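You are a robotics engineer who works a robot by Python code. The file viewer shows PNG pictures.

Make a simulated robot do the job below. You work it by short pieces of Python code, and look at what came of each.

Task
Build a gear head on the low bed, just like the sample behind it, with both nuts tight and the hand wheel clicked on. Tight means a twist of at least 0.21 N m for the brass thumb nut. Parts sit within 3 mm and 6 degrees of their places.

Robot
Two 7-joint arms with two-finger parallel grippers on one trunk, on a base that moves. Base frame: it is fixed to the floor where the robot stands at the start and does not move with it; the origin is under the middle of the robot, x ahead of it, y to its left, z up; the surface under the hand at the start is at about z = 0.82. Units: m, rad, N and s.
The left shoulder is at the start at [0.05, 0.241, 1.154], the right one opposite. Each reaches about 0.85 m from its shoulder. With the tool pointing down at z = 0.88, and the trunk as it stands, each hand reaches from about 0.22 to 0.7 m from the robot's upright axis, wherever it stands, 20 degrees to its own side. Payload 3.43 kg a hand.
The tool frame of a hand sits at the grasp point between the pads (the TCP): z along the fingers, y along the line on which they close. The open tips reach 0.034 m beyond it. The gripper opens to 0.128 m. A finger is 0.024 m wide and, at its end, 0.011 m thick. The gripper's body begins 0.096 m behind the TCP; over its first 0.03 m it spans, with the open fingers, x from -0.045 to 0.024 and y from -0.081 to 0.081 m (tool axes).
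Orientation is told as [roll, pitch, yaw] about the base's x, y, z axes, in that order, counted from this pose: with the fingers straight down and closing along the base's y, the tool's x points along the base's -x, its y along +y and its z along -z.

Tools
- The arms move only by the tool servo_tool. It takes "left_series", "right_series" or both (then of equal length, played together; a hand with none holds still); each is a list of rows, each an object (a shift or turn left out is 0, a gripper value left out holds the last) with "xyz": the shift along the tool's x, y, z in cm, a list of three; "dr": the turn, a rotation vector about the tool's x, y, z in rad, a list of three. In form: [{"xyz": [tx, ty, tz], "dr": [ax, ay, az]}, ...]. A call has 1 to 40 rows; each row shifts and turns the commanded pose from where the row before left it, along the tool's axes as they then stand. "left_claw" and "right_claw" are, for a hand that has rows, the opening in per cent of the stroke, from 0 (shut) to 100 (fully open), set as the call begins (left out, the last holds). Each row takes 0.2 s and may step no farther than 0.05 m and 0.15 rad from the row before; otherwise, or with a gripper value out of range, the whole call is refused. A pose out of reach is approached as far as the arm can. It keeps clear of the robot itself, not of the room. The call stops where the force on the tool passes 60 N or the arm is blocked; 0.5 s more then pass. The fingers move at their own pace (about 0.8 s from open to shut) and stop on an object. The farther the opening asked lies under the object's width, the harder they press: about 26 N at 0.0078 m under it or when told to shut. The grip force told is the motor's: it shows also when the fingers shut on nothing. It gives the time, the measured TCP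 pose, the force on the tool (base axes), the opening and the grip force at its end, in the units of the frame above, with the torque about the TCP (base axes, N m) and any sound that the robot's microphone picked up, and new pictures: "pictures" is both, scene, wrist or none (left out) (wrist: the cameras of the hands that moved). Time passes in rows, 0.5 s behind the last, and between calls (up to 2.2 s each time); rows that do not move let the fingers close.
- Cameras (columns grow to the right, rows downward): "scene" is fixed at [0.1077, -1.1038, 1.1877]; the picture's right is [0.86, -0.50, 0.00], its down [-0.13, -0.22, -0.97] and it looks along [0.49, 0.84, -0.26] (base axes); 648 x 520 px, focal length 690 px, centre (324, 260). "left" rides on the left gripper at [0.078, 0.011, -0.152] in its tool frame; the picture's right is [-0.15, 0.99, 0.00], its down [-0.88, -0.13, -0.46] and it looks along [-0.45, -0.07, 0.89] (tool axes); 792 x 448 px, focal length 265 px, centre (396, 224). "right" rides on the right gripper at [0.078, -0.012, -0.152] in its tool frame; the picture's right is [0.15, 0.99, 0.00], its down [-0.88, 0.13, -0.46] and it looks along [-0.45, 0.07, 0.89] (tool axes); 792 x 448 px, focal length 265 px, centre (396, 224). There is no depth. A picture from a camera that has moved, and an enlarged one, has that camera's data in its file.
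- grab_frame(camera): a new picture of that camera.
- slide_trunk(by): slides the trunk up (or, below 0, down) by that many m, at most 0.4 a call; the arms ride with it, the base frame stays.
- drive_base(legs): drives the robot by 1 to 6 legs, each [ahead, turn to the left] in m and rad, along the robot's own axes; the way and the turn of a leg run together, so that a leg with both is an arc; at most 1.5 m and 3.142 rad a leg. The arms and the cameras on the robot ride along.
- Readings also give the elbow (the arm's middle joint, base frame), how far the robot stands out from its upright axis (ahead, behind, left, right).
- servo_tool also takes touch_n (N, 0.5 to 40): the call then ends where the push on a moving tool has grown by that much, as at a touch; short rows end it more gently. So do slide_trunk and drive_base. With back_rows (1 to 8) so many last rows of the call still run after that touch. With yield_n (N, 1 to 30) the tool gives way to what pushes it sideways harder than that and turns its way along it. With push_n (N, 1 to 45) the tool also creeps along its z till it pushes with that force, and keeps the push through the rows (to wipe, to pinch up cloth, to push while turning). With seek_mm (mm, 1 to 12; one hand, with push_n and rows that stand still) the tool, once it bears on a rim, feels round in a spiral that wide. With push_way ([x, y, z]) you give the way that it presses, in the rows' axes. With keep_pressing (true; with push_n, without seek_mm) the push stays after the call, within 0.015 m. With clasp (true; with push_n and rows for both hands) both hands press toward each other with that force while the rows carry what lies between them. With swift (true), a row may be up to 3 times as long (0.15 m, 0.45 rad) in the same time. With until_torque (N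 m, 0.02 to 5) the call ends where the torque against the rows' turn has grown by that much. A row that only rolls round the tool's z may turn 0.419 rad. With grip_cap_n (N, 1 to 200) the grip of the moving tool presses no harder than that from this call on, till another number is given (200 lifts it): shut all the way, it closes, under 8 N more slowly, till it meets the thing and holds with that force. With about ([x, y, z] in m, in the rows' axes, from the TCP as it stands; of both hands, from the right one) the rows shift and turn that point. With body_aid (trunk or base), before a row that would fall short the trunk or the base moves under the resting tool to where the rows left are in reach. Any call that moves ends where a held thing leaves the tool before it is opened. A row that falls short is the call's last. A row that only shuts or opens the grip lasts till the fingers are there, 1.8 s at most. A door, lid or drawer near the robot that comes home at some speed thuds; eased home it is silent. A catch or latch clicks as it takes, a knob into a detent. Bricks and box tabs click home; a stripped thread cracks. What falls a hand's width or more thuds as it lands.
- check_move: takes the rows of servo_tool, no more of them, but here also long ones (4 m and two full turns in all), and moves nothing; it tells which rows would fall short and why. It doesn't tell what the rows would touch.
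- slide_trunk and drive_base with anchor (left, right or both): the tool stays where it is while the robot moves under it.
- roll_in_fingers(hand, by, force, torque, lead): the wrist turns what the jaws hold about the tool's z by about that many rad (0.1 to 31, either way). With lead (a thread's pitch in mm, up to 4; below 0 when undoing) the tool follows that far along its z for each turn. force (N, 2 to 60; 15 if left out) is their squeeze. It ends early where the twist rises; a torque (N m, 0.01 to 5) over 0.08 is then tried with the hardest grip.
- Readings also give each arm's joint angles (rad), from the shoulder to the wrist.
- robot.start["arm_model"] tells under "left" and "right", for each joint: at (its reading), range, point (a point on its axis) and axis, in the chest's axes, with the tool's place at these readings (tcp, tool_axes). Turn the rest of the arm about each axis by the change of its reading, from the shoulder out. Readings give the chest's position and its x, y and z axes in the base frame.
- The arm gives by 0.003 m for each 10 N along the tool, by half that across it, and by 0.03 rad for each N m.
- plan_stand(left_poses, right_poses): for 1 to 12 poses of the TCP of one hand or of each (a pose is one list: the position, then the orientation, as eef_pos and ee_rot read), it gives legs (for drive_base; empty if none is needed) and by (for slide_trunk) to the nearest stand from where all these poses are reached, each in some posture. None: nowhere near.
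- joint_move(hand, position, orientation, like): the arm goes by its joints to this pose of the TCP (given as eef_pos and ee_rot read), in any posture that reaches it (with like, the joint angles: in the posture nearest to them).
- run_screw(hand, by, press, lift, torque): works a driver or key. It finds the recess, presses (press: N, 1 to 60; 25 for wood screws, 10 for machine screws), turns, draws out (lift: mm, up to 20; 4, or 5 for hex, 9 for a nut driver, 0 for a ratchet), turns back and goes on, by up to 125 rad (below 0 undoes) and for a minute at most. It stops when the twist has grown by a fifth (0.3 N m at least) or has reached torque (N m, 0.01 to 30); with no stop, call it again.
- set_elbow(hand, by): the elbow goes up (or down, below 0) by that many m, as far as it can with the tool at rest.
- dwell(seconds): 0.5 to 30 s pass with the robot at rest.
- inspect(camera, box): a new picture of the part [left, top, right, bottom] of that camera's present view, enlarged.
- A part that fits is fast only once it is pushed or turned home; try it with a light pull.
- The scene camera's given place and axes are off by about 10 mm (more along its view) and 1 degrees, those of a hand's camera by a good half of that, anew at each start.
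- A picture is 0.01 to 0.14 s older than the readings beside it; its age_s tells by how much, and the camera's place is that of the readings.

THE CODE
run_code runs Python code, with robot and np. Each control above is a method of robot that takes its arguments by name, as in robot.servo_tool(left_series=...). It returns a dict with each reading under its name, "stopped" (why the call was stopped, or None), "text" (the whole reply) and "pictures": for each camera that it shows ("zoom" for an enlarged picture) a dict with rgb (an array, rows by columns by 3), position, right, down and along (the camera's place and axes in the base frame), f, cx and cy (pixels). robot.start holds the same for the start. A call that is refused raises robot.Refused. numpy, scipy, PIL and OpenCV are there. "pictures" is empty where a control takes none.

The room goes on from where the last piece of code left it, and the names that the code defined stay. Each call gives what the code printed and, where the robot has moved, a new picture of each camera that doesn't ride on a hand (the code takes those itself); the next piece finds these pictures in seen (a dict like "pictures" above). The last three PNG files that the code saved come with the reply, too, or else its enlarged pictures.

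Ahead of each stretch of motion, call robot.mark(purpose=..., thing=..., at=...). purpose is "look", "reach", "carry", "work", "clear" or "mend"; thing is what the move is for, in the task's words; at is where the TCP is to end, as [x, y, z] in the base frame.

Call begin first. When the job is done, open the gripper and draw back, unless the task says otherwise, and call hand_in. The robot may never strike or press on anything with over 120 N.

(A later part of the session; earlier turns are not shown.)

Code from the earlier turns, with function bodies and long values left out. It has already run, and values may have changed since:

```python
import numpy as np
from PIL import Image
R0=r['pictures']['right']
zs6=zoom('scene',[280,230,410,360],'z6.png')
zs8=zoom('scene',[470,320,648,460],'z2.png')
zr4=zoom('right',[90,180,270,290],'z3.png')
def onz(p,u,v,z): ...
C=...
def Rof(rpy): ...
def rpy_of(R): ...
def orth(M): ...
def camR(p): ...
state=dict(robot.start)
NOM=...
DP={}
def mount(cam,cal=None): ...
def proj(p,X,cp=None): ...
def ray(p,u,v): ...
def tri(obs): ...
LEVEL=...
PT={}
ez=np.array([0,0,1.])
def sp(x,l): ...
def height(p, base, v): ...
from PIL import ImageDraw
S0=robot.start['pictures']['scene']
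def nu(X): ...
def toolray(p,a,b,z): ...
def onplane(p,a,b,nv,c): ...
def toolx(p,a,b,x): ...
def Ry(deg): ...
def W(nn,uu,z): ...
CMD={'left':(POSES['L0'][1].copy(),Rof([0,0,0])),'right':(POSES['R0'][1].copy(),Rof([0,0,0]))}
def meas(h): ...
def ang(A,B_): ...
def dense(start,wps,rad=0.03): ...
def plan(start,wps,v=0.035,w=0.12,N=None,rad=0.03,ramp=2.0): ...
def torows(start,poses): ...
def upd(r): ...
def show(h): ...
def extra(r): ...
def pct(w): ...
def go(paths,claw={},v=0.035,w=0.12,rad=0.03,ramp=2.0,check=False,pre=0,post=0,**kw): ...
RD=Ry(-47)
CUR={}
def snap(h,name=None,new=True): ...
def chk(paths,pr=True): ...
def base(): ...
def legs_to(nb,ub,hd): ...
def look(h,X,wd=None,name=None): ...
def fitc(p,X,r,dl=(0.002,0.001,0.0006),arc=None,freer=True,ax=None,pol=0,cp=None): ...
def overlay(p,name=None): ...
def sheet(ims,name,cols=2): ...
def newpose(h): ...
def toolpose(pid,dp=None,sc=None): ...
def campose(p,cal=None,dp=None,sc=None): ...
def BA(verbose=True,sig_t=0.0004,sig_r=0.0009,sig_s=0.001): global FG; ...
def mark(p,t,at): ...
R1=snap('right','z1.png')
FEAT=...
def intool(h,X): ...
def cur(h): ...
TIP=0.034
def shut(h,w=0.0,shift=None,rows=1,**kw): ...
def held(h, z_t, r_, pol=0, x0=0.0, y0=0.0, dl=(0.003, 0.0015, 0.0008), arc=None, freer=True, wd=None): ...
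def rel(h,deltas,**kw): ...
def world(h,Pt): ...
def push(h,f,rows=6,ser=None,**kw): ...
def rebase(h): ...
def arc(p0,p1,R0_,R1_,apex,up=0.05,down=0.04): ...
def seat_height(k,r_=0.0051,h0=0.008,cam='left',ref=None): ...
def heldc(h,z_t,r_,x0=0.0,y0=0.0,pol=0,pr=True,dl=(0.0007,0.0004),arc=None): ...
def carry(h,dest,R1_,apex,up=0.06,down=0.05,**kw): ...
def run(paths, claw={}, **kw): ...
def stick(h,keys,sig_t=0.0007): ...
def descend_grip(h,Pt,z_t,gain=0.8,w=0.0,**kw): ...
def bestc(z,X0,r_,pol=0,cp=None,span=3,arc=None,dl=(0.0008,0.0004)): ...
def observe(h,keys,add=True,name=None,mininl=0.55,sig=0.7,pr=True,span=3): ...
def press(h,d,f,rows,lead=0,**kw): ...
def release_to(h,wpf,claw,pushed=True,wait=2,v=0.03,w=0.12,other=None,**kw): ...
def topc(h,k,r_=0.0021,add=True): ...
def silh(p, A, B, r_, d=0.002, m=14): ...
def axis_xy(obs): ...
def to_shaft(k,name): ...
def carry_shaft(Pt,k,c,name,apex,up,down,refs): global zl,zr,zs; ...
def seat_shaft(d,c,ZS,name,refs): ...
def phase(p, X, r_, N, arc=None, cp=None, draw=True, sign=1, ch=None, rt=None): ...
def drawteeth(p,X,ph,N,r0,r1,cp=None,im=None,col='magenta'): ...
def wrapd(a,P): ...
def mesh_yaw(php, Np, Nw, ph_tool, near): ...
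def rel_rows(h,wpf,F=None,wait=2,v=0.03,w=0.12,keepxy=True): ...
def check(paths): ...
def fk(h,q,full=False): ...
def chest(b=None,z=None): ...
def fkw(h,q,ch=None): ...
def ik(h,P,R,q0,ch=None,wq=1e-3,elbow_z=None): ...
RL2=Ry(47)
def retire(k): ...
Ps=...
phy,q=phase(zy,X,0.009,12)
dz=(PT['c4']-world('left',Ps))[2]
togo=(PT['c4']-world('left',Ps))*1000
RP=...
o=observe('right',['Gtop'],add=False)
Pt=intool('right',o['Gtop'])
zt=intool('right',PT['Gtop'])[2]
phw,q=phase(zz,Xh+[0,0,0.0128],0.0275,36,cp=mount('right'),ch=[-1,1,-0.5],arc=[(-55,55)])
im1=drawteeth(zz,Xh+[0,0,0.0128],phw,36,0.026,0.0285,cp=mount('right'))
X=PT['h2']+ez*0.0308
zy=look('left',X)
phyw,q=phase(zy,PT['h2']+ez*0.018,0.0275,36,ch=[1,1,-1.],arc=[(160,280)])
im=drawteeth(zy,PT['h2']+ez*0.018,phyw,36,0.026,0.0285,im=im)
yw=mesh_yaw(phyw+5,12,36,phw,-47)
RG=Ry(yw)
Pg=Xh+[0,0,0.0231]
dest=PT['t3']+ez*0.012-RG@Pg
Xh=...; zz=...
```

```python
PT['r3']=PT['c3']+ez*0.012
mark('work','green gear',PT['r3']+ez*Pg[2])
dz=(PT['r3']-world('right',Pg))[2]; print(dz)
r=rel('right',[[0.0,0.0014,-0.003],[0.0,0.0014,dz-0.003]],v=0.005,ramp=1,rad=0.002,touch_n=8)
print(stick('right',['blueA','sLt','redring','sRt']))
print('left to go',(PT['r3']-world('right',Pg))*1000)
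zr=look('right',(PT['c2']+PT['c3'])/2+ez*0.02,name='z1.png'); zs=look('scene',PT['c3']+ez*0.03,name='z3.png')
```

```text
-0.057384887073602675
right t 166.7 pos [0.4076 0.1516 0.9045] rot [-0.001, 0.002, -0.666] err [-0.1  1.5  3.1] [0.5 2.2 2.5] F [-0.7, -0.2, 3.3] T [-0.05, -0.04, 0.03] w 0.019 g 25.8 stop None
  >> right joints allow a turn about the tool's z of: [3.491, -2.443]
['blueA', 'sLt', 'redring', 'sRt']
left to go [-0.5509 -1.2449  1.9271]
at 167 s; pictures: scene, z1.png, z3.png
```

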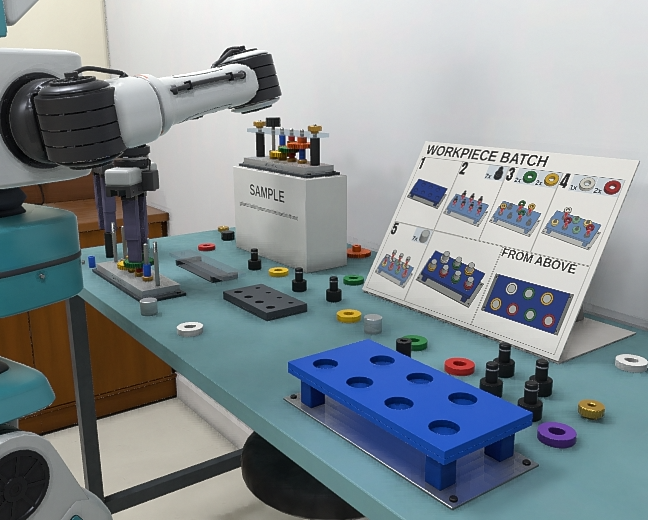

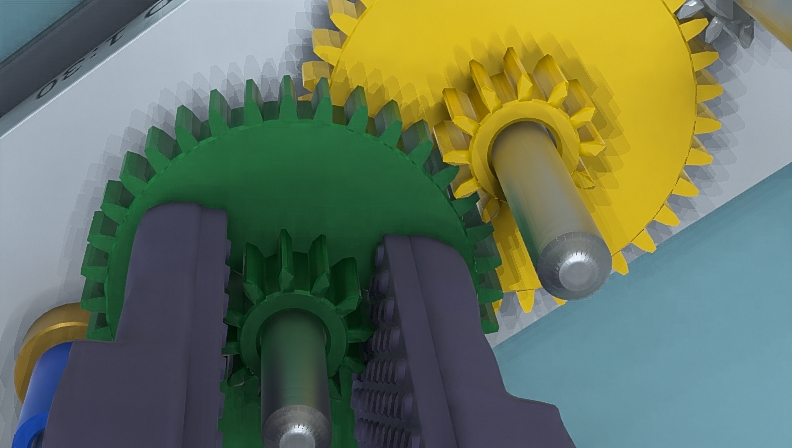

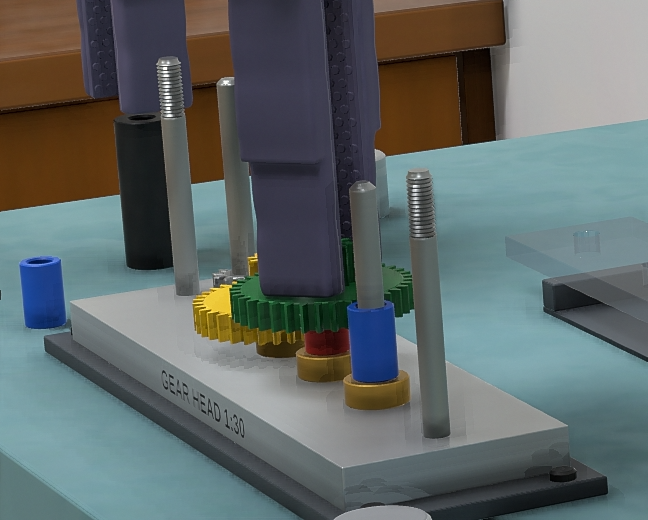

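```python
BA(sig_t=0.0007)
for nm,a,b in [('BL',(R0,222,207),(S0,369,339)),('FL',(R0,208,130),(S0,288,362)),('BR',(R0,70,201),(S0,532,413)),('FR',(R0,30,124),(S0,443,452))]:
    X,e=tri([a,b]); print(nm,nu(X),e)
print('pilR',nu(PT['pilR']),'nutR',nu(PT['nutR']),'purple',nu(PT['purple']))
for nm,a,b in [('peg',(zr4,211,240),(zs8,223,234)),('peg',(zr4,358,261),(zs8,80,163)),('peg',(zr4,329,355),(zs8,263,155)),('peg',(zr4,468,373),(zs8,127,93))]:
    X,e=tri([a,b]); print(nm,nu(X),e)
print('red ring',nu(onz(zr4,580,279,0.828)),'green',nu(onz(zs6,357,190,0.828)),nu(onz(zs6,603,440,0.828)))
print('cap',nu(onz(R1,289,283,0.837)) if False else '')
```

```text
left [ 3.1 -3.2 -4.2  2.9 -8.4  2. ] sd [0.4 0.2 0.9 0.9 0.7 0.7]
right [ 5.9 -6.  -6.4 14.2 -0.7 -4.1] sd [0.3 0.2 0.8 0.8 0.7 0.6]
scene [-16.1 -13.8   4.9   5.5 -13.1   5.6] sd [1.6 1.2 1.5 1.  1.  1.1]
fg [0.0116 0.0006 0.0341] cost 290.7 stands {0: array([ 0.4, -0.1, -0.1])}
bad [('sLt', 'L55', array([ 2.7, -0.4])), ('sRt', 'R62', array([6.5, 0.9])), ('blueA', 'R0', array([-2.9,  0.6])), ('redring', 'L54', array([ 2.7, -0.3])), ('redring', 'L57', array([-4., -1.])), ('redring', 'R62', array([-0.9,  7.4])), ('yelring', 'R0', array([2.2, 3.1])), ('pilL', 'R0', array([ 5.6, -1.4])), ('pilL', 'L55', array([-5.2,  1.1])), ('Ytop_', 'R19', array([0.4, 2.6])), ('redA_', 'R46', array([-3.5,  0.1]))]
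dp {'L60': array([ 0.1, -0. , -0.1,  0.1, -0.1, -0.2]), 'R61': array([-0.1, -0.1, -0. , -0.4, -0.4, -1.1]), 'R62': array([ 0.3,  0. , -2. , -0.6,  0.6,  1.7])}
BL [0.4979 0.483  0.8737] [0.5, 0.5]
FL [0.3767 0.4766 0.8699] [1.7, 1.7]
BR [0.4981 0.7353 0.8732] [0.2, 0.2]
FR [0.3766 0.734  0.8719] [0.6, 0.6]
pilR [0.529  0.5137 0.8739] nutR [0.6345 0.7149 0.833 ] purple [0.5601 0.723  0.8284]
peg [0.5774 0.6726 0.8596] [1.0, 1.0]
peg [0.5855 0.6088 0.8597] [0.7, 0.7]
peg [0.6395 0.6407 0.8596] [0.7, 0.7]
peg [0.6474 0.5767 0.8597] [0.7, 0.7]
red ring [0.6108 0.5316 0.828 ] green [0.7554 0.1229 0.828 ] [0.6229 0.4351 0.828 ]
cap
at 167 s; pictures: none, as the robot has not moved
```

```python
def prune(th=2.4):
    cnt=0
    for k in list(C):
        if len(C[k])<2 or k not in PT: continue
        keep=[o for o in C[k] if len(o)<4 or np.abs(proj(o[0],PT[k])-[o[1],o[2]]).max()<th]
        if len(keep)>=2: cnt+=len(C[k])-len(keep); C[k]=keep
    return cnt
print(prune()); BA(False,sig_t=0.0007); print(prune()); BA(sig_t=0.0007)
def stick(h,keys,sig_t=0.0007):
    z=snap(h); o=observe(h,keys,name=None,pr=False,mininl=0.7); BA(False,sig_t=sig_t)
    if prune(): BA(False,sig_t=sig_t)
    return [k for k in o if any(x[0]['pose']==CUR[h] for x in C[k])],(DP.get(CUR[h],np.zeros(6))*1000).round(1)
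RPR=Ry(-30); hv=PT['pilR']+ez*(TIP+0.012)
st,rowsR=rel_rows('right',lambda p,R:arc(p,hv,R,RPR,1.0,0.095,0.05))
PtL=intool('left',PT['pilL']); rebase('left'); t,R=cur('left'); g=CMD['left'][0]+R@np.array([PtL[0]*0.7,PtL[1]*0.7,PtL[2]-0.010])
rowsL=[CMD['left']]*12+plan(CMD['left'],[(g,CMD['left'][1])],0.008,0.12,None,0.03,1.5)
if check({'right':rowsR,'left':rowsL}):
    mark('reach','the two pillars',PT['pilR']+ez*0.010)
    r=run({'right':rowsR,'left':rowsL},{'right':0.028})
    print(stick('left',['pilL','blueA','sLt'])); print(intool('left',PT['pilL'])*1000)
    R1=snap('right','z1.png'); o=observe('right',['pilR'],span=4,add=True); BA(False,sig_t=0.0007); PtR=intool('right',PT['pilR']); print(PtR*1000)
    zs=look('scene',PT['c3']+ez*0.03,name='z3.png')
```

```text
8
0
left [ 3.2 -3.3 -4.   2.3 -8.   2.1] sd [0.4 0.2 0.9 0.9 0.7 0.6]
right [ 6.  -5.9 -6.3 13.8 -1.3 -3.7] sd [0.4 0.2 0.8 0.8 0.7 0.6]
scene [-16.3 -13.9   4.8   5.5 -12.9   5.7] sd [1.5 1.2 1.5 1.  1.  1.2]
fg [0.0116 0.0005 0.0341] cost 178.3 stands {0: array([ 0.3, -0.1, -0.1])}
bad [('blueA', 'R0', array([-2.7,  0.5])), ('yelring', 'R0', array([2., 3.])), ('pilL', 'R0', array([ 5.5, -1.4]))]
dp {'L60': array([ 0.1,  0. ,  0.1,  0.1, -0.2, -0.2]), 'R61': array([-0. ,  0.1,  0. , -0.6, -0.2, -0.6]), 'R62': array([-0.3, -0.6, -1.1, -0.5, -0.2,  0.1])}
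31 rows: every row is in reach
right t 173.4 pos [ 0.5814 -0.4536  0.9215] rot [-0.002, 0.001, -0.416] err [-0.5 -0.6  1.7] [-1.4  1.7 -1.9] F [0.2, 0.2, 0.1] T [0.04, 0.0, -0.02] w 0.0281 g 0.1 stop None
left t 173.4 pos [0.4108 0.4082 0.8861] rot [0.001, -0.002, 0.109] err [1.  1.1 2.4] [ 1.2 -1.9 -0.5] F [0.0, 0.3, 0.2] T [0.0, 0.0, 0.01] w 0.0279 g 0.0 stop None
  >> left joints allow a turn about the tool's z of: [3.316, -2.618] | right joints allow a turn about the tool's z of: [5.236, -0.698]
(['pilL', 'blueA', 'sLt'], array([-0.1,  0. , -1.7,  0.2, -0.1, -0. ]))
[ 0.715  -0.7664 10.4975]
right pilR [ 1.29 -0.55  0.  ] r 4.37 inl 1.0 
[-1.5058  0.8852 47.4071]
at 173 s; pictures: scene, z1.png, z3.png
```

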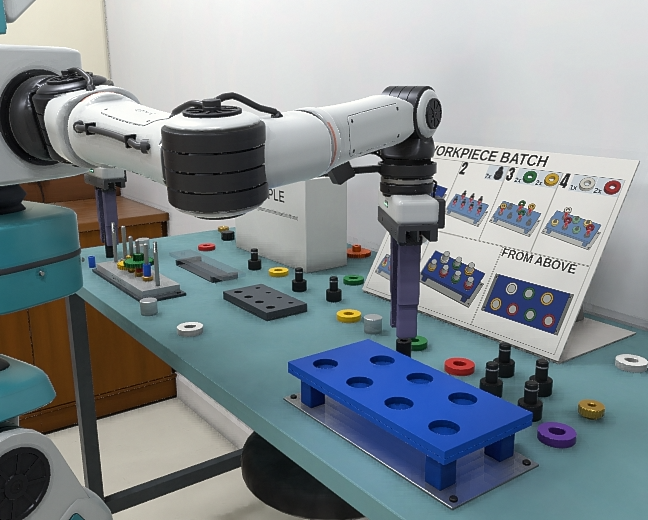

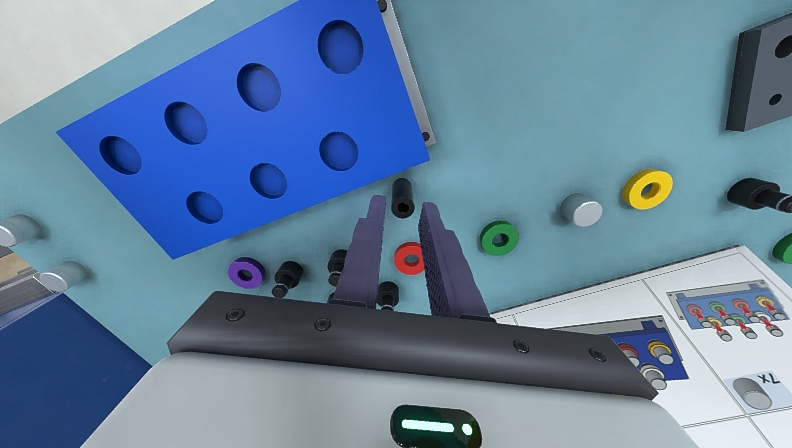

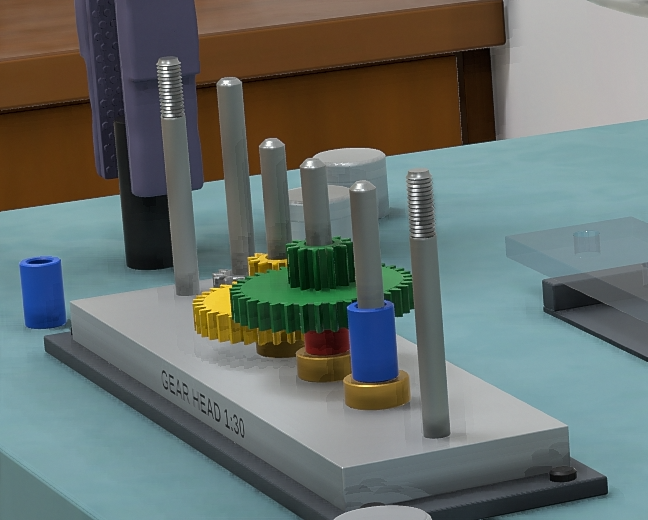

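```python
retire('pilL')
for g in LEVEL:
    if 'pilL' in g: g.append('pilL_')
rebase('left'); r=shut('left',0.0,shift=[0,-0.0004,0],rows=1)
stick('left',['blueA','sLt']); zt=intool('left',PT['pilL'])[2]; Xh,zz=heldc('left',zt+0.001,0.00435)
if 0.017<state['left_gripper_width']<0.021:
    Pp=Xh+[0,0,0.0545]
    mark('carry','left pillar',np.r_[PT['sLt'][:2],PT['h1'][2]+Pp[2]])
    r=carry('left',PT['sLt']+ez*0.007-RP@Pp,RP,1.02,0.115,0.025)
    print(stick('left',['blueA','sLt','sRt','redring']))
    Xh,zz=heldc('left',Xh[2],0.00435,x0=Xh[0]); Xw=world('left',Pp); print('delta',(PT['sLt']-Xw)*1000)
    zs=look('scene',PT['sLt']); zl=look('left',PT['sLt'])
    ob=[silh(zs,Xw+ez*0.003,Xw+ez*0.025,0.010),silh(zl,Xw+ez*0.002,Xw+ez*0.012,0.010)]
    o2=[silh(zs,PT['sLt']-ez*0.05,PT['sLt']-ez*0.025,0.004),silh(zl,PT['sLt']-ez*0.06,PT['sLt']-ez*0.03,0.004)]
    print([round(o[2]*1000,2) for o in ob+o2],'seen delta',(axis_xy(o2)[0]-axis_xy(ob)[0])*1000)
    overlay(zl,'z1.png'); overlay(zs,'z2.png')
```

```text
left t 174.1 pos [0.4109 0.4082 0.8861] rot [0.001, -0.002, 0.109] err [0.2 0.3 1.7] [ 1.2 -1.9 -0.5] F [0.4, -0.7, -0.2] T [0.04, 0.03, -0.01] w 0.0186 g 26.2 stop None
  >> left joints allow a turn about the tool's z of: [3.316, -2.618]
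held [ 0.72 -0.16 11.57] r 4.36 inl 1.0
left t 176.8 pos [0.3942 0.2761 0.9922] rot [-0.001, 0.001, 0.11] err [ 0.2 -2.2 -1. ] [-1.1  0.9  0.5] F [0.2, -0.4, -0.2] T [-0.01, -0.01, -0.01] w 0.0186 g 26.4 stop None
  >> left joints allow a turn about the tool's z of: [3.84, -2.269]
(['blueA', 'sRt'], array([-0.6,  0.2,  0.4,  0. ,  0.1, -0.1]))
held [ 0.7  -0.16 11.57] r 4.38 inl 1.0
delta [ 0.5536  2.0628 -6.4459]
[np.float64(0.25), np.float64(-0.07), np.float64(0.1), np.float64(-0.02)] seen delta [0.7174 2.1106]
at 177 s; pictures: scene, z1.png, z2.png
```

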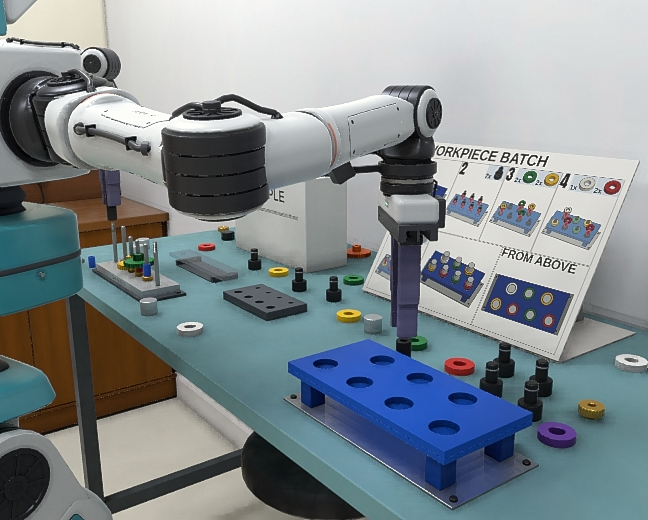

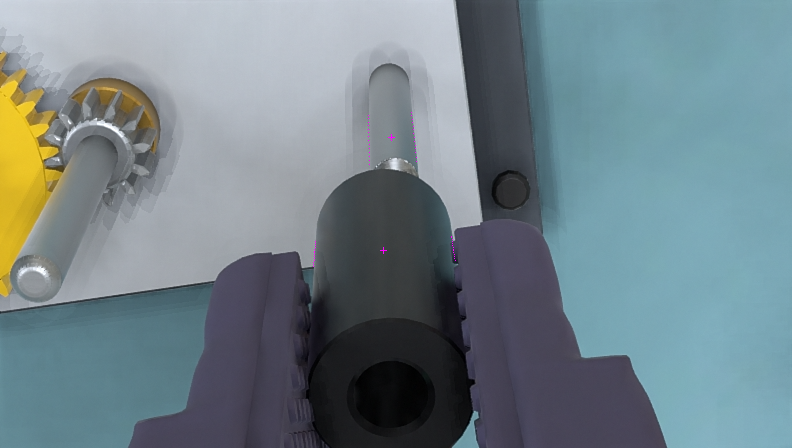

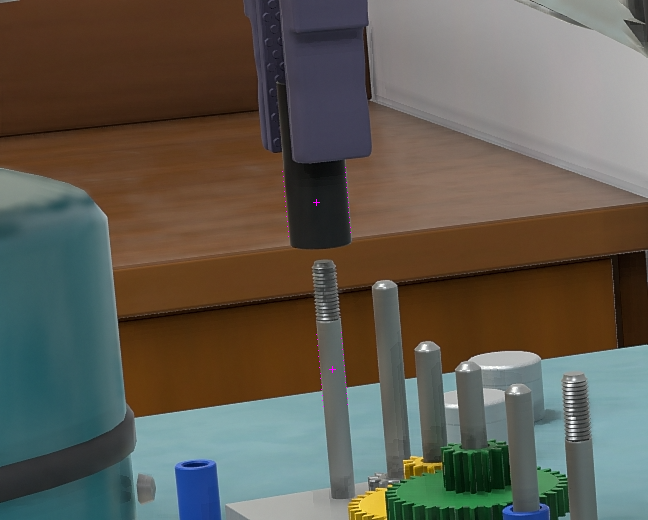

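```python
zb_=PT['h1'][2]
mark('work','left pillar',np.r_[PT['sLt'][:2],zb_+Pp[2]])
dz=zb_-world('left',Pp)[2]; print(dz)
r=rel('left',[[0.0005,0.0018,-0.002],[0.0005,0.0018,dz-0.002]],v=0.005,ramp=1,rad=0.001,touch_n=8)
snap('left'); togo=(zb_-world('left',Pp)[2])*1000; print('to go',togo)
if abs(togo)<2.5:
    hv=PT['blueA']+ez*(TIP+0.008)
    if state['stopped']: rebase('left')
    st,rows=rel_rows('left',lambda p,R:[(p+ez*0.068,R,0.015),(np.r_[hv[:2],p[2]+0.068],Ry(35),0.04),(hv,RL2)])
    if check({'left':rows}):
        mark('reach','blue spacer over the yellow gear',PT['blueA']+ez*0.020)
        r=run({'left':rows},{'left':0.026})
        print(stick('left',['blueA','sRt','redring'])); Pt=intool('left',PT['blueA']); print(Pt*1000)
        L1=snap('left','z2.png',new=False); zs=look('scene',PT['c2']+ez*0.02,name='z3.png')
```

```text
-0.08812784176887645
left t 181.0 pos [0.3944 0.2788 0.9048] rot [-0.001, 0.001, 0.108] err [0.3 0.7 2.3] [-1.1  0.9 -1.5] F [-1.7, -2.1, 6.9] T [-0.04, 0.07, -0.01] w 0.0186 g 25.8 stop None
  >> left joints allow a turn about the tool's z of: [3.84, -2.269]
to go -0.3349344032590462
16 rows: every row is in reach
left t 184.6 pos [0.3567 0.34   0.8809] rot [0.003, 0.002, 0.927] err [-0.1  1.  -2.5] [ 0.2  3.6 -2.8] F [0.0, -0.9, -0.4] T [-0.02, 0.0, 0.0] w 0.0257 g 0.0 stop None
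  >> left joints allow a turn about the tool's z of: [4.363, -1.571]
(['blueA', 'redring'], array([ 0.3,  0. , -0.1, -0.1,  0.5, -5.2]))
[ 0.852  -0.572  39.4443]
at 185 s; pictures: scene, z2.png, z3.png
```

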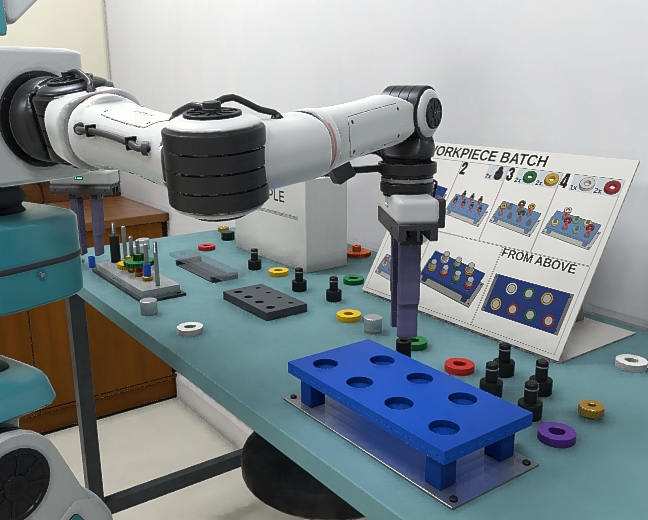

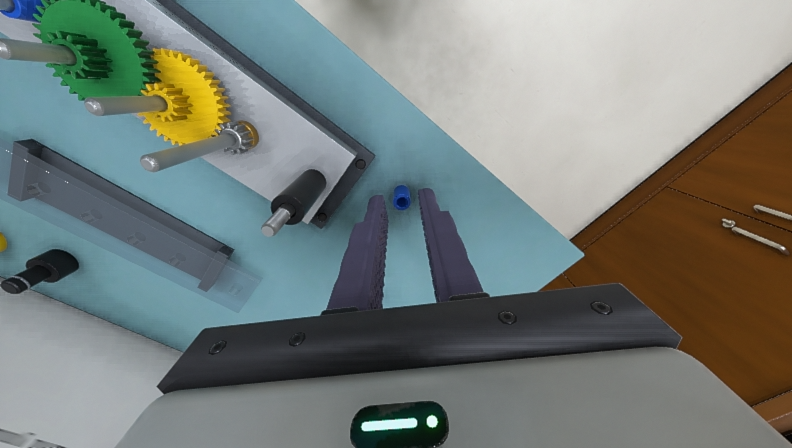

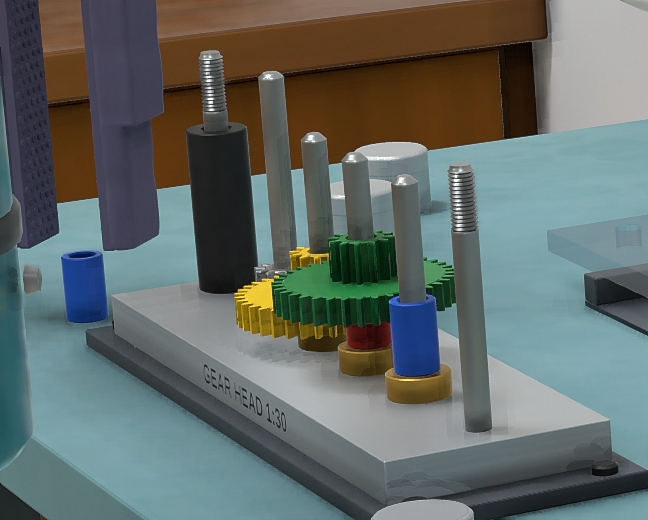

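```python
C['redring']=[o for o in C['redring'] if o[0]['pose']!=CUR['left']]
observe('left',['sLt']); BA(False,sig_t=0.0007); Pt=intool('left',PT['blueA']); print(Pt*1000)
retire('blueA')
for g in LEVEL:
    if 'blueA' in g: g.append('blueA_')
descend_grip('left',Pt,0.023)
stick('left',['sLt']); zt=intool('left',PT['blueA'])[2]; Xh,zz=heldc('left',zt+0.0008,0.00427)
if 0.011<state['left_gripper_width']<0.015:
    Ps=Xh+[0,0,0.0227]
    mark('carry','blue spacer over the yellow gear',PT['h2']+ez*(0.0315+Ps[2]))
    r=carry('left',PT['t2']+ez*0.007-RL2@Ps,RL2,1.0,0.125,0.035)
    print(stick('left',['sRt','sLt']))
    Xh,zz=heldc('left',Xh[2],0.00427,x0=Xh[0]); Xw=world('left',Xh); print('delta',(PT['t2']-Xw)*1000)
    zs=look('scene',PT['t2']); o1=silh(zs,Xw-ez*0.0215,Xw-ez*0.018,0.007); o2=silh(zs,PT['t2']-ez*0.02,PT['t2']-ez*0.004,0.004); o3=silh(zz,PT['t2']-ez*0.03,PT['t2']-ez*0.006,0.004)
    print('scene spacer',o1[2]*1000,'shaft',o2[2]*1000,o2[0],'left shaft',o3[2]*1000,o3[0])
    overlay(zz,'z1.png'); overlay(zs,'z2.png')
```

```text
left sLt [-0.39 -0.22  0.  ] r 2.96 inl 1.0 
[ 0.855  -0.6245 39.611 ]
left t 185.7 pos [0.3566 0.3404 0.8649] rot [0.002, 0.001, 0.926] err [-0.3  1.2  0.5] [ 0.4  2.2 -3.8] F [0.5, 0.2, 0.0] T [-0.01, -0.03, 0.01] w 0.0257 g 0.1 stop None
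  >> left joints allow a turn about the tool's z of: [4.363, -1.396]
left t 186.5 pos [0.3566 0.3404 0.8649] rot [0.003, 0.002, 0.934] err [-0.3  1.2  0.5] [0.2 3.6 4.2] F [0.0, -0.3, 0.7] T [0.01, -0.04, 0.01] w 0.0127 g 26.0 stop None
  >> left joints allow a turn about the tool's z of: [4.363, -1.396]
held [ 0.19 -0.13 24.48] r 4.27 inl 1.0
left t 189.6 pos [0.4049 0.1879 0.9619] rot [0.001, 0.002, 0.934] err [1.  1.4 0.7] [-1.   2.   4.2] F [0.5, 0.1, 0.4] T [0.03, 0.02, -0.02] w 0.0127 g 26.1 stop None
  >> left joints allow a turn about the tool's z of: [4.887, -1.571]
(['sRt', 'sLt'], array([ 0. , -1.3, -0.3, -0.2, -0. ,  0.2]))
held [ 0.19 -0.15 24.48] r 4.28 inl 0.91
delta [ -1.0397  -0.0068 -30.1491]
scene spacer 0.0 shaft 0.6000000000000003 [-0.9725  0.2329  0.    ] left shaft 0.6000000000000003 [-0.7465  0.6654  0.    ]
at 190 s; pictures: scene, z1.png, z2.png
```

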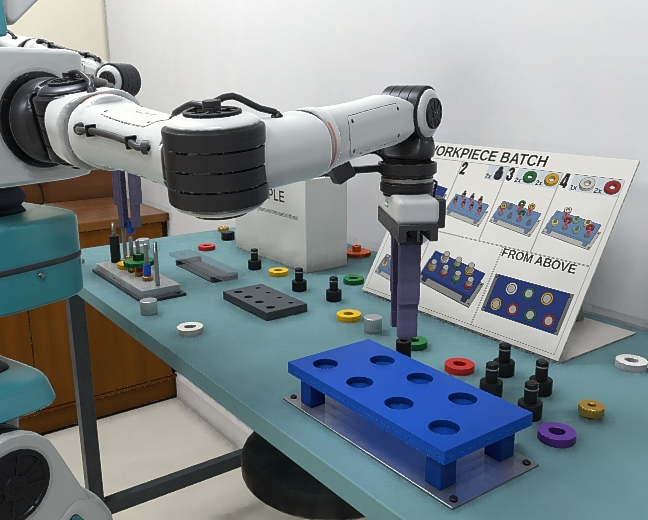

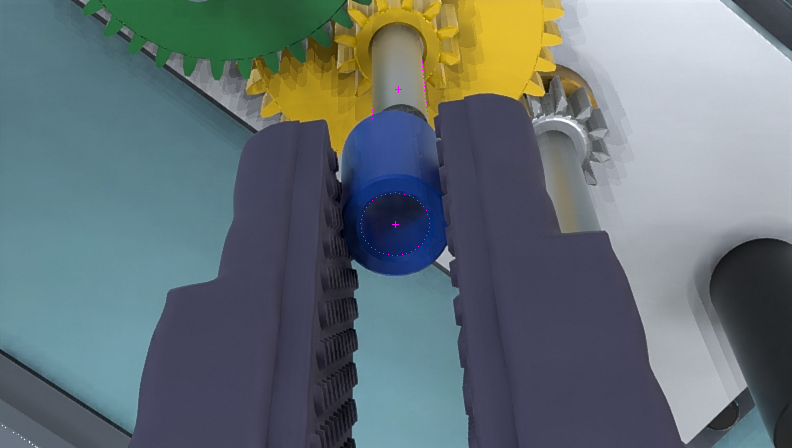

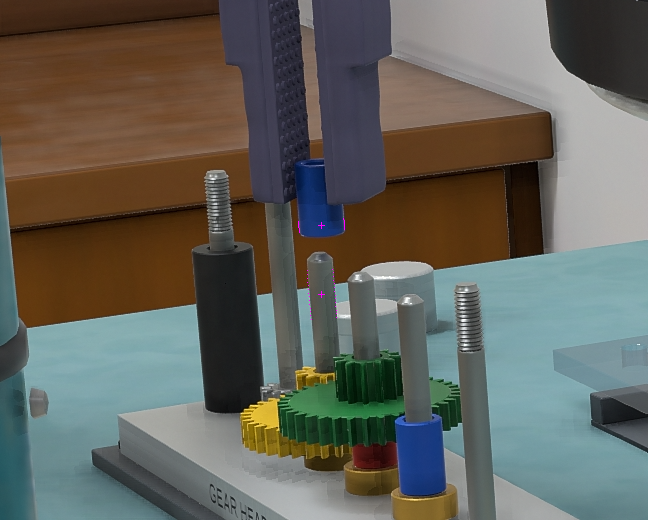

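```python
mark('work','blue spacer over the yellow gear',PT['h2']+ez*(0.0315+Ps[2]))
dz=PT['h2'][2]+0.0315-world('left',Ps)[2]; print(dz)
r=rel('left',[[-0.0013,0.00025,-0.003],[-0.0013,0.00025,dz-0.001]],v=0.005,ramp=1,rad=0.001,touch_n=6)
snap('left'); togo=(PT['h2'][2]+0.0315-world('left',Ps)[2])*1000; print('to go',togo)
if abs(togo)<2.5:
    if state['stopped']: rebase('left')
    PARK_L=W(0.45,-0.42,1.02)
    st,rowsL=rel_rows('left',lambda p,R:[(p+ez*0.085,R,0.03),(PARK_L,Ry(15))])
    print(stick('right',['pilR'])); PtR=intool('right',PT['pilR']); print(PtR*1000)
    rebase('right'); t,R=cur('right'); dl=R@np.array([PtR[0]*0.8,PtR[1]*0.8,0]); g=CMD['right'][0]+dl-ez*(PtR[2]-0.010)
    rowsR=[CMD['right']]*8+plan(CMD['right'],[(CMD['right'][0]+dl-ez*0.008,CMD['right'][1],0.004),(g,CMD['right'][1])],0.008,0.12,None,0.03,1.5)
    if check({'left':rowsL,'right':rowsR}):
        mark('reach','right pillar',g)
        r=run({'left':rowsL,'right':rowsR},{'left':0.024})
        print(stick('right',['pilR'])); PtR=intool('right',PT['pilR']); print(PtR*1000)
        print(stick('left',['sLt','sRt'])); L1=snap('left','z2.png',new=False); zs=look('scene',PT['c2']+ez*0.03,name='z3.png')
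```

```text
-0.044131520922235934
left t 192.1 pos [0.4022 0.1875 0.9187] rot [0.003, 0.002, 0.934] err [-1.4  0.7  2.2] [0.2 3.6 4.2] F [-0.2, -0.3, -0.1] T [-0.02, 0.0, -0.01] w 0.0127 g 26.2 stop None
  >> left joints allow a turn about the tool's z of: [4.887, -1.571]
to go -1.2051587444955603
(['pilR'], array([-0.1,  0.1, -0. ,  0. ,  0. ,  0. ]))
[-1.4734  1.0641 48.6166]
18 rows: every row is in reach
left t 196.0 pos [0.3991 0.468  1.022 ] rot [-0.007, 0.001, 0.366] err [-2.3  1.3  2. ] [-6.9 -1.6 -5.3] F [-0.1, 0.6, 0.0] T [-0.01, 0.01, 0.01] w 0.024 g 0.0 stop None
right t 196.0 pos [ 0.5819 -0.4527  0.8828] rot [-0.002, 0.001, -0.416] err [ 0.   0.4 -1.5] [-1.4  1.7 -1.9] F [0.5, 0.0, 0.0] T [0.02, -0.01, 0.01] w 0.0281 g 0.2 stop None
  >> left joints allow a turn about the tool's z of: [3.491, -2.618] | right joints allow a turn about the tool's z of: [5.236, -0.698]
(['pilR'], array([-0.3,  0.4, -0.2,  0. ,  0. , -0. ]))
[-1.0015 -0.5897  8.344 ]
(['sLt'], array([-0.5, -0.4,  0.1, -0.1,  0.1, -0.1]))
at 196 s; pictures: scene, z2.png, z3.png
```

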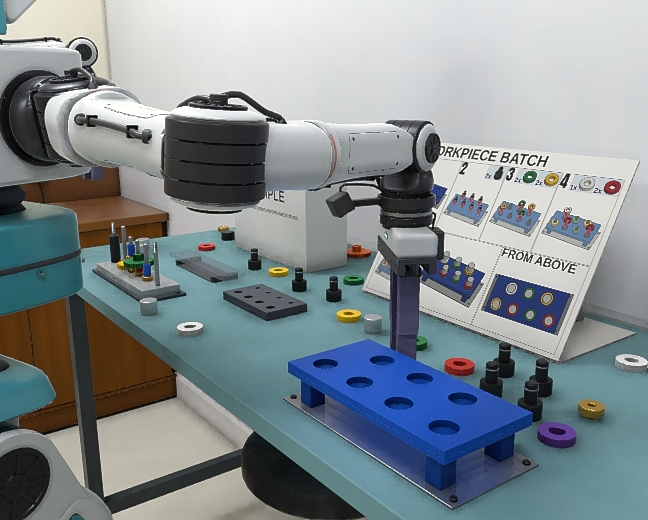

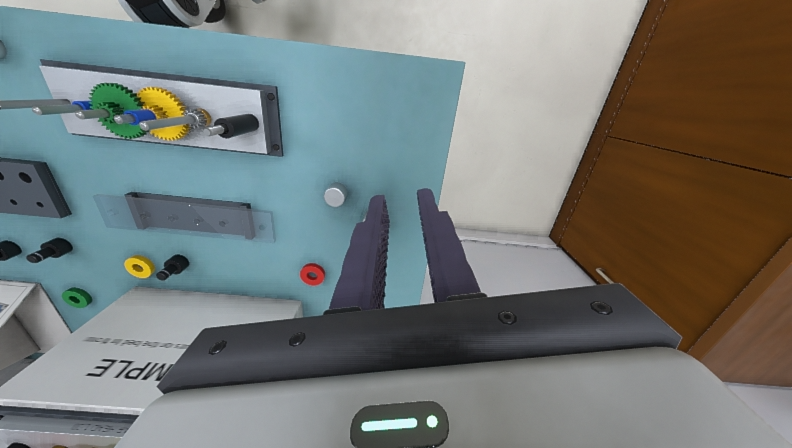

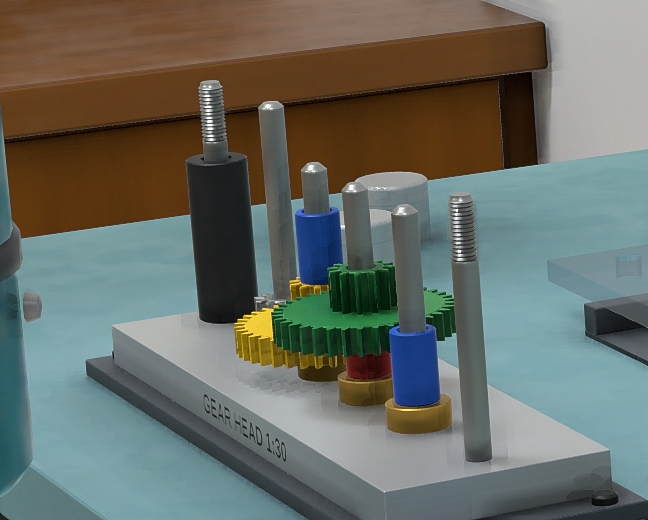

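```python
HP=[]
def handshot(name):
    t,R=cur('right'); z=look('scene',t+ez*0.15,wd=200,name=name); z['tool']=(t.copy(),R.copy()); z['q']=list(state['right_joint angles']); z['w']=state['right_gripper_width']; HP.append(z); return z
handshot('z3.png')
retire('pilR')
for g in LEVEL:
    if 'pilR' in g: g.append('pilR_')
rebase('right'); r=shut('right',0.0,shift=[0,-0.0005,0],rows=1)
snap('right'); zt=intool('right',PT['pilR'])[2]; Xh,zz=heldc('right',zt+0.001,0.00435)
if 0.017<state['right_gripper_width']<0.021:
    Pp=Xh+[0,0,0.0545]
    mark('carry','right pillar',np.r_[PT['sRt'][:2],PT['h1'][2]+Pp[2]])
    r=carry('right',PT['sRt']+ez*0.008-RD@Pp,RD,1.02,0.11,0.025)
    print(stick('right',['sLt','redring','yelring']))
    Xh,zz=heldc('right',Xh[2],0.00435,x0=Xh[0]); Xw=world('right',Pp); print('delta',(PT['sRt']-Xw)*1000)
    zs=look('scene',PT['sRt']); zr=look('right',PT['sRt'])
    ob=[silh(zs,Xw+ez*0.003,Xw+ez*0.025,0.010),silh(zr,Xw+ez*0.002,Xw+ez*0.012,0.010)]
    o2=[silh(zs,PT['sRt']-ez*0.05,PT['sRt']-ez*0.025,0.004),silh(zr,PT['sRt']-ez*0.06,PT['sRt']-ez*0.03,0.004)]
    print([round(o[2]*1000,2) for o in ob+o2],'seen delta',(axis_xy(o2)[0]-axis_xy(ob)[0])*1000)
    overlay(zr,'z1.png'); overlay(zs,'z2.png')
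```

```text
right t 196.7 pos [ 0.5819 -0.4527  0.8828] rot [-0.002, 0.001, -0.416] err [0.5 0.  0.2] [-1.4  1.7 -1.9] F [0.1, 0.0, -1.1] T [0.0, -0.05, 0.03] w 0.019 g 26.0 stop None
  >> right joints allow a turn about the tool's z of: [5.236, -0.698]
held [-1.17  0.05  9.54] r 4.37 inl 0.97
right t 202.2 pos [0.4186 0.0672 0.9935] rot [-0.004, 0.004, -0.711] err [ 2.7 -0.   1. ] [-0.4  5.6 -0.2] F [1.1, 0.6, -0.8] T [-0.01, 0.02, 0.02] w 0.019 g 25.7 stop None
  >> right joints allow a turn about the tool's z of: [4.363, -2.618]
(['sLt', 'redring', 'yelring'], array([-0.1, -0.2, -0. ,  0.1, -1. ,  0.8]))
held [-1.22  0.05  9.54] r 4.38 inl 1.0
delta [-2.2364  0.2681 -8.9985]
[np.float64(0.15), np.float64(0.07), np.float64(0.07), np.float64(-0.25)] seen delta [-2.258  -0.0931]
at 202 s; pictures: scene, z3.png, z1.png, z2.png
```

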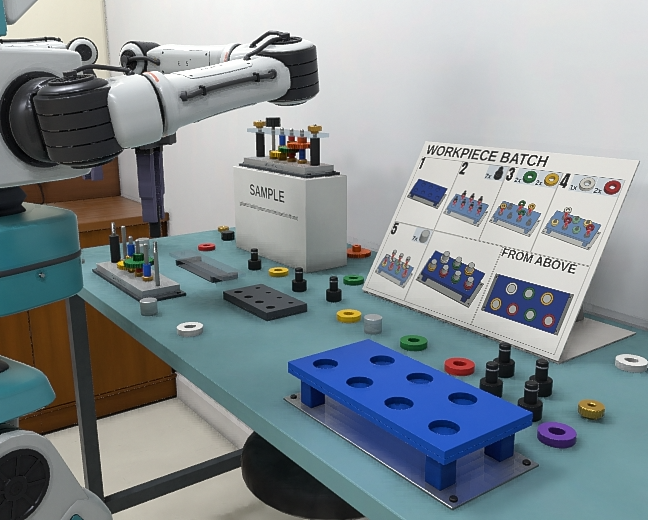

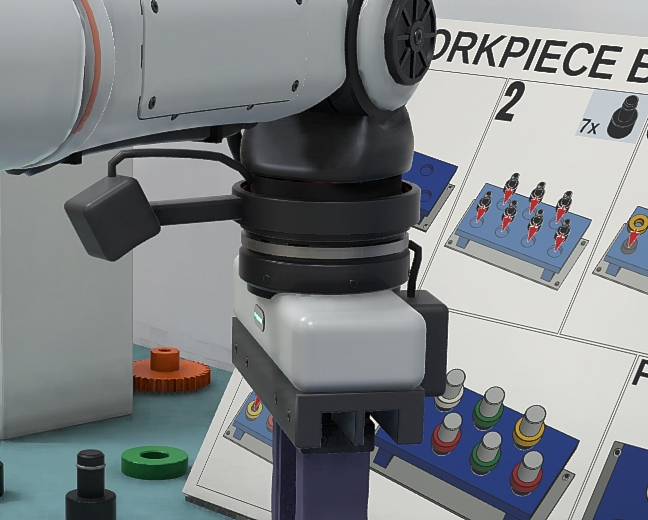

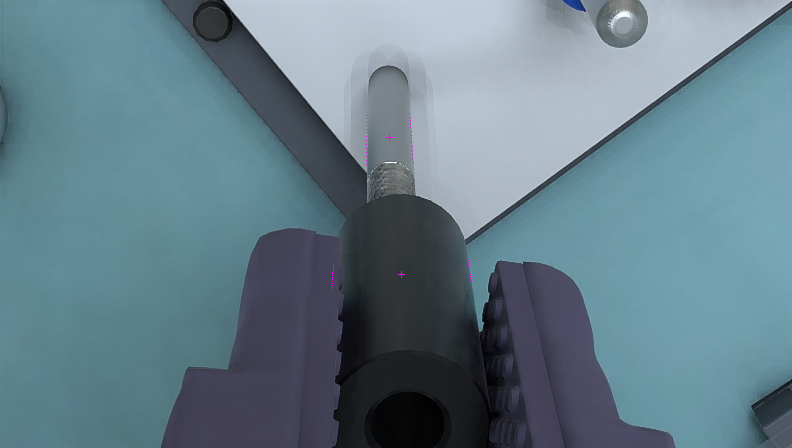

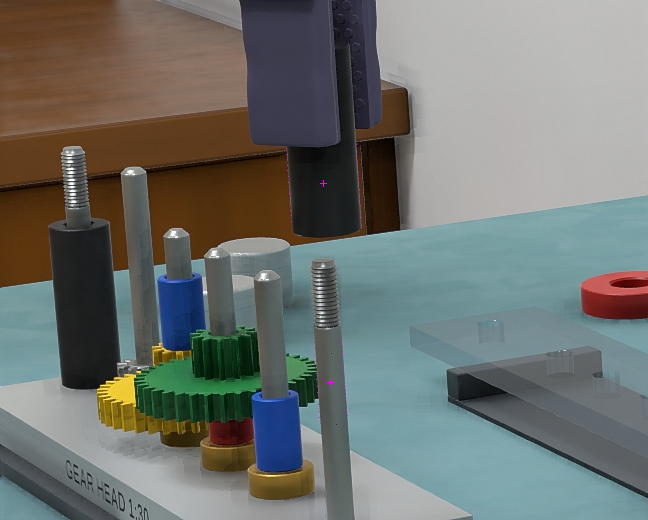

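```python
zb_=PT['h1'][2]
mark('work','right pillar',np.r_[PT['sRt'][:2],zb_+Pp[2]])
dz=zb_-world('right',Pp)[2]; print(dz)
r=rel('right',[[-0.0018,0.0,-0.003],[-0.0018,0.0,dz-0.002]],v=0.005,ramp=1,rad=0.001,touch_n=8)
snap('right'); togo=(zb_-world('right',Pp)[2])*1000; print('to go',togo)
handshot('z1.png')
# lay a model of the hand over the pictures
def box(x0,x1,y0,y1,z0,z1): return np.array([[x,y,z] for x in (x0,x1) for y in (y0,y1) for z in (z0,z1)])
def cyl(r_,z0,z1,m=16): return np.array([[r_*np.cos(a),r_*np.sin(a),z] for a in np.arange(m)*2*np.pi/m for z in (z0,z1)])
def handparts(w,h='right'):
    s=1 if h=='right' else -1
    t,M=NOM[h]; cam=t+box(-0.021,0.021,-0.021,0.021,-0.025,0.0)@M.T
    return {'f1':box(-0.012,0.012,w/2,w/2+0.011,-0.009,0.035),'f2':box(-0.012,0.012,-w/2-0.011,-w/2,-0.009,0.035),
     'f3':box(-0.012,0.012,w/2,w/2+0.017,-0.097,-0.008),'f4':box(-0.012,0.012,-w/2-0.017,-w/2,-0.097,-0.008),
     'rail':box(-0.024,0.024,-0.07,0.07,-0.115,-0.096),'house':box(-0.024,0.024,-0.07,0.07,-0.145,-0.115),
     'bump':box(-0.045,-0.024,-0.03,0.03,-0.145,-0.104),'ring':cyl(0.04,-0.215,-0.145),'cam':cam}
from scipy.spatial import ConvexHull
def drawhand(z,parts):
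    im=Image.fromarray(z['rgb']).resize((1296,1040),Image.LANCZOS); d=ImageDraw.Draw(im); t,R=z['tool']
    for k,V in parts.items():
        uv=proj(z,t+V@R.T)*2; hu=uv[ConvexHull(uv).vertices]; d.line([tuple(a) for a in np.r_[hu,hu[:1]]],fill='lime' if k!='bump' else 'red')
    return im
drawhand(HP[0],handparts(HP[0]['w'])).save('z2.png'); drawhand(HP[1],handparts(HP[1]['w'])).save('z1.png')
```

```text
-0.09060139316290283
right t 207.0 pos [0.4164 0.0678 0.9035] rot [-0.002, 0.002, -0.711] err [-0.3  0.8  2.6] [-0.2  2.8 -0.2] F [0.7, 0.2, 0.0] T [0.0, -0.07, -0.01] w 0.019 g 26.7 stop stopped in row 20 (right hand): the force on the tool changed by as much as was asked; the commanded pose now lies on the row's line, as far along as the tool got
  >> right joints allow a turn about the tool's z of: [3.316, -2.618] | stopped in row 20 (right hand): the force on the tool changed by as much as was asked; the commanded pose now lies on the row's line, as far along as the tool got
to go -0.6461974602858245
at 207 s; pictures: scene, z2.png, z1.png
```

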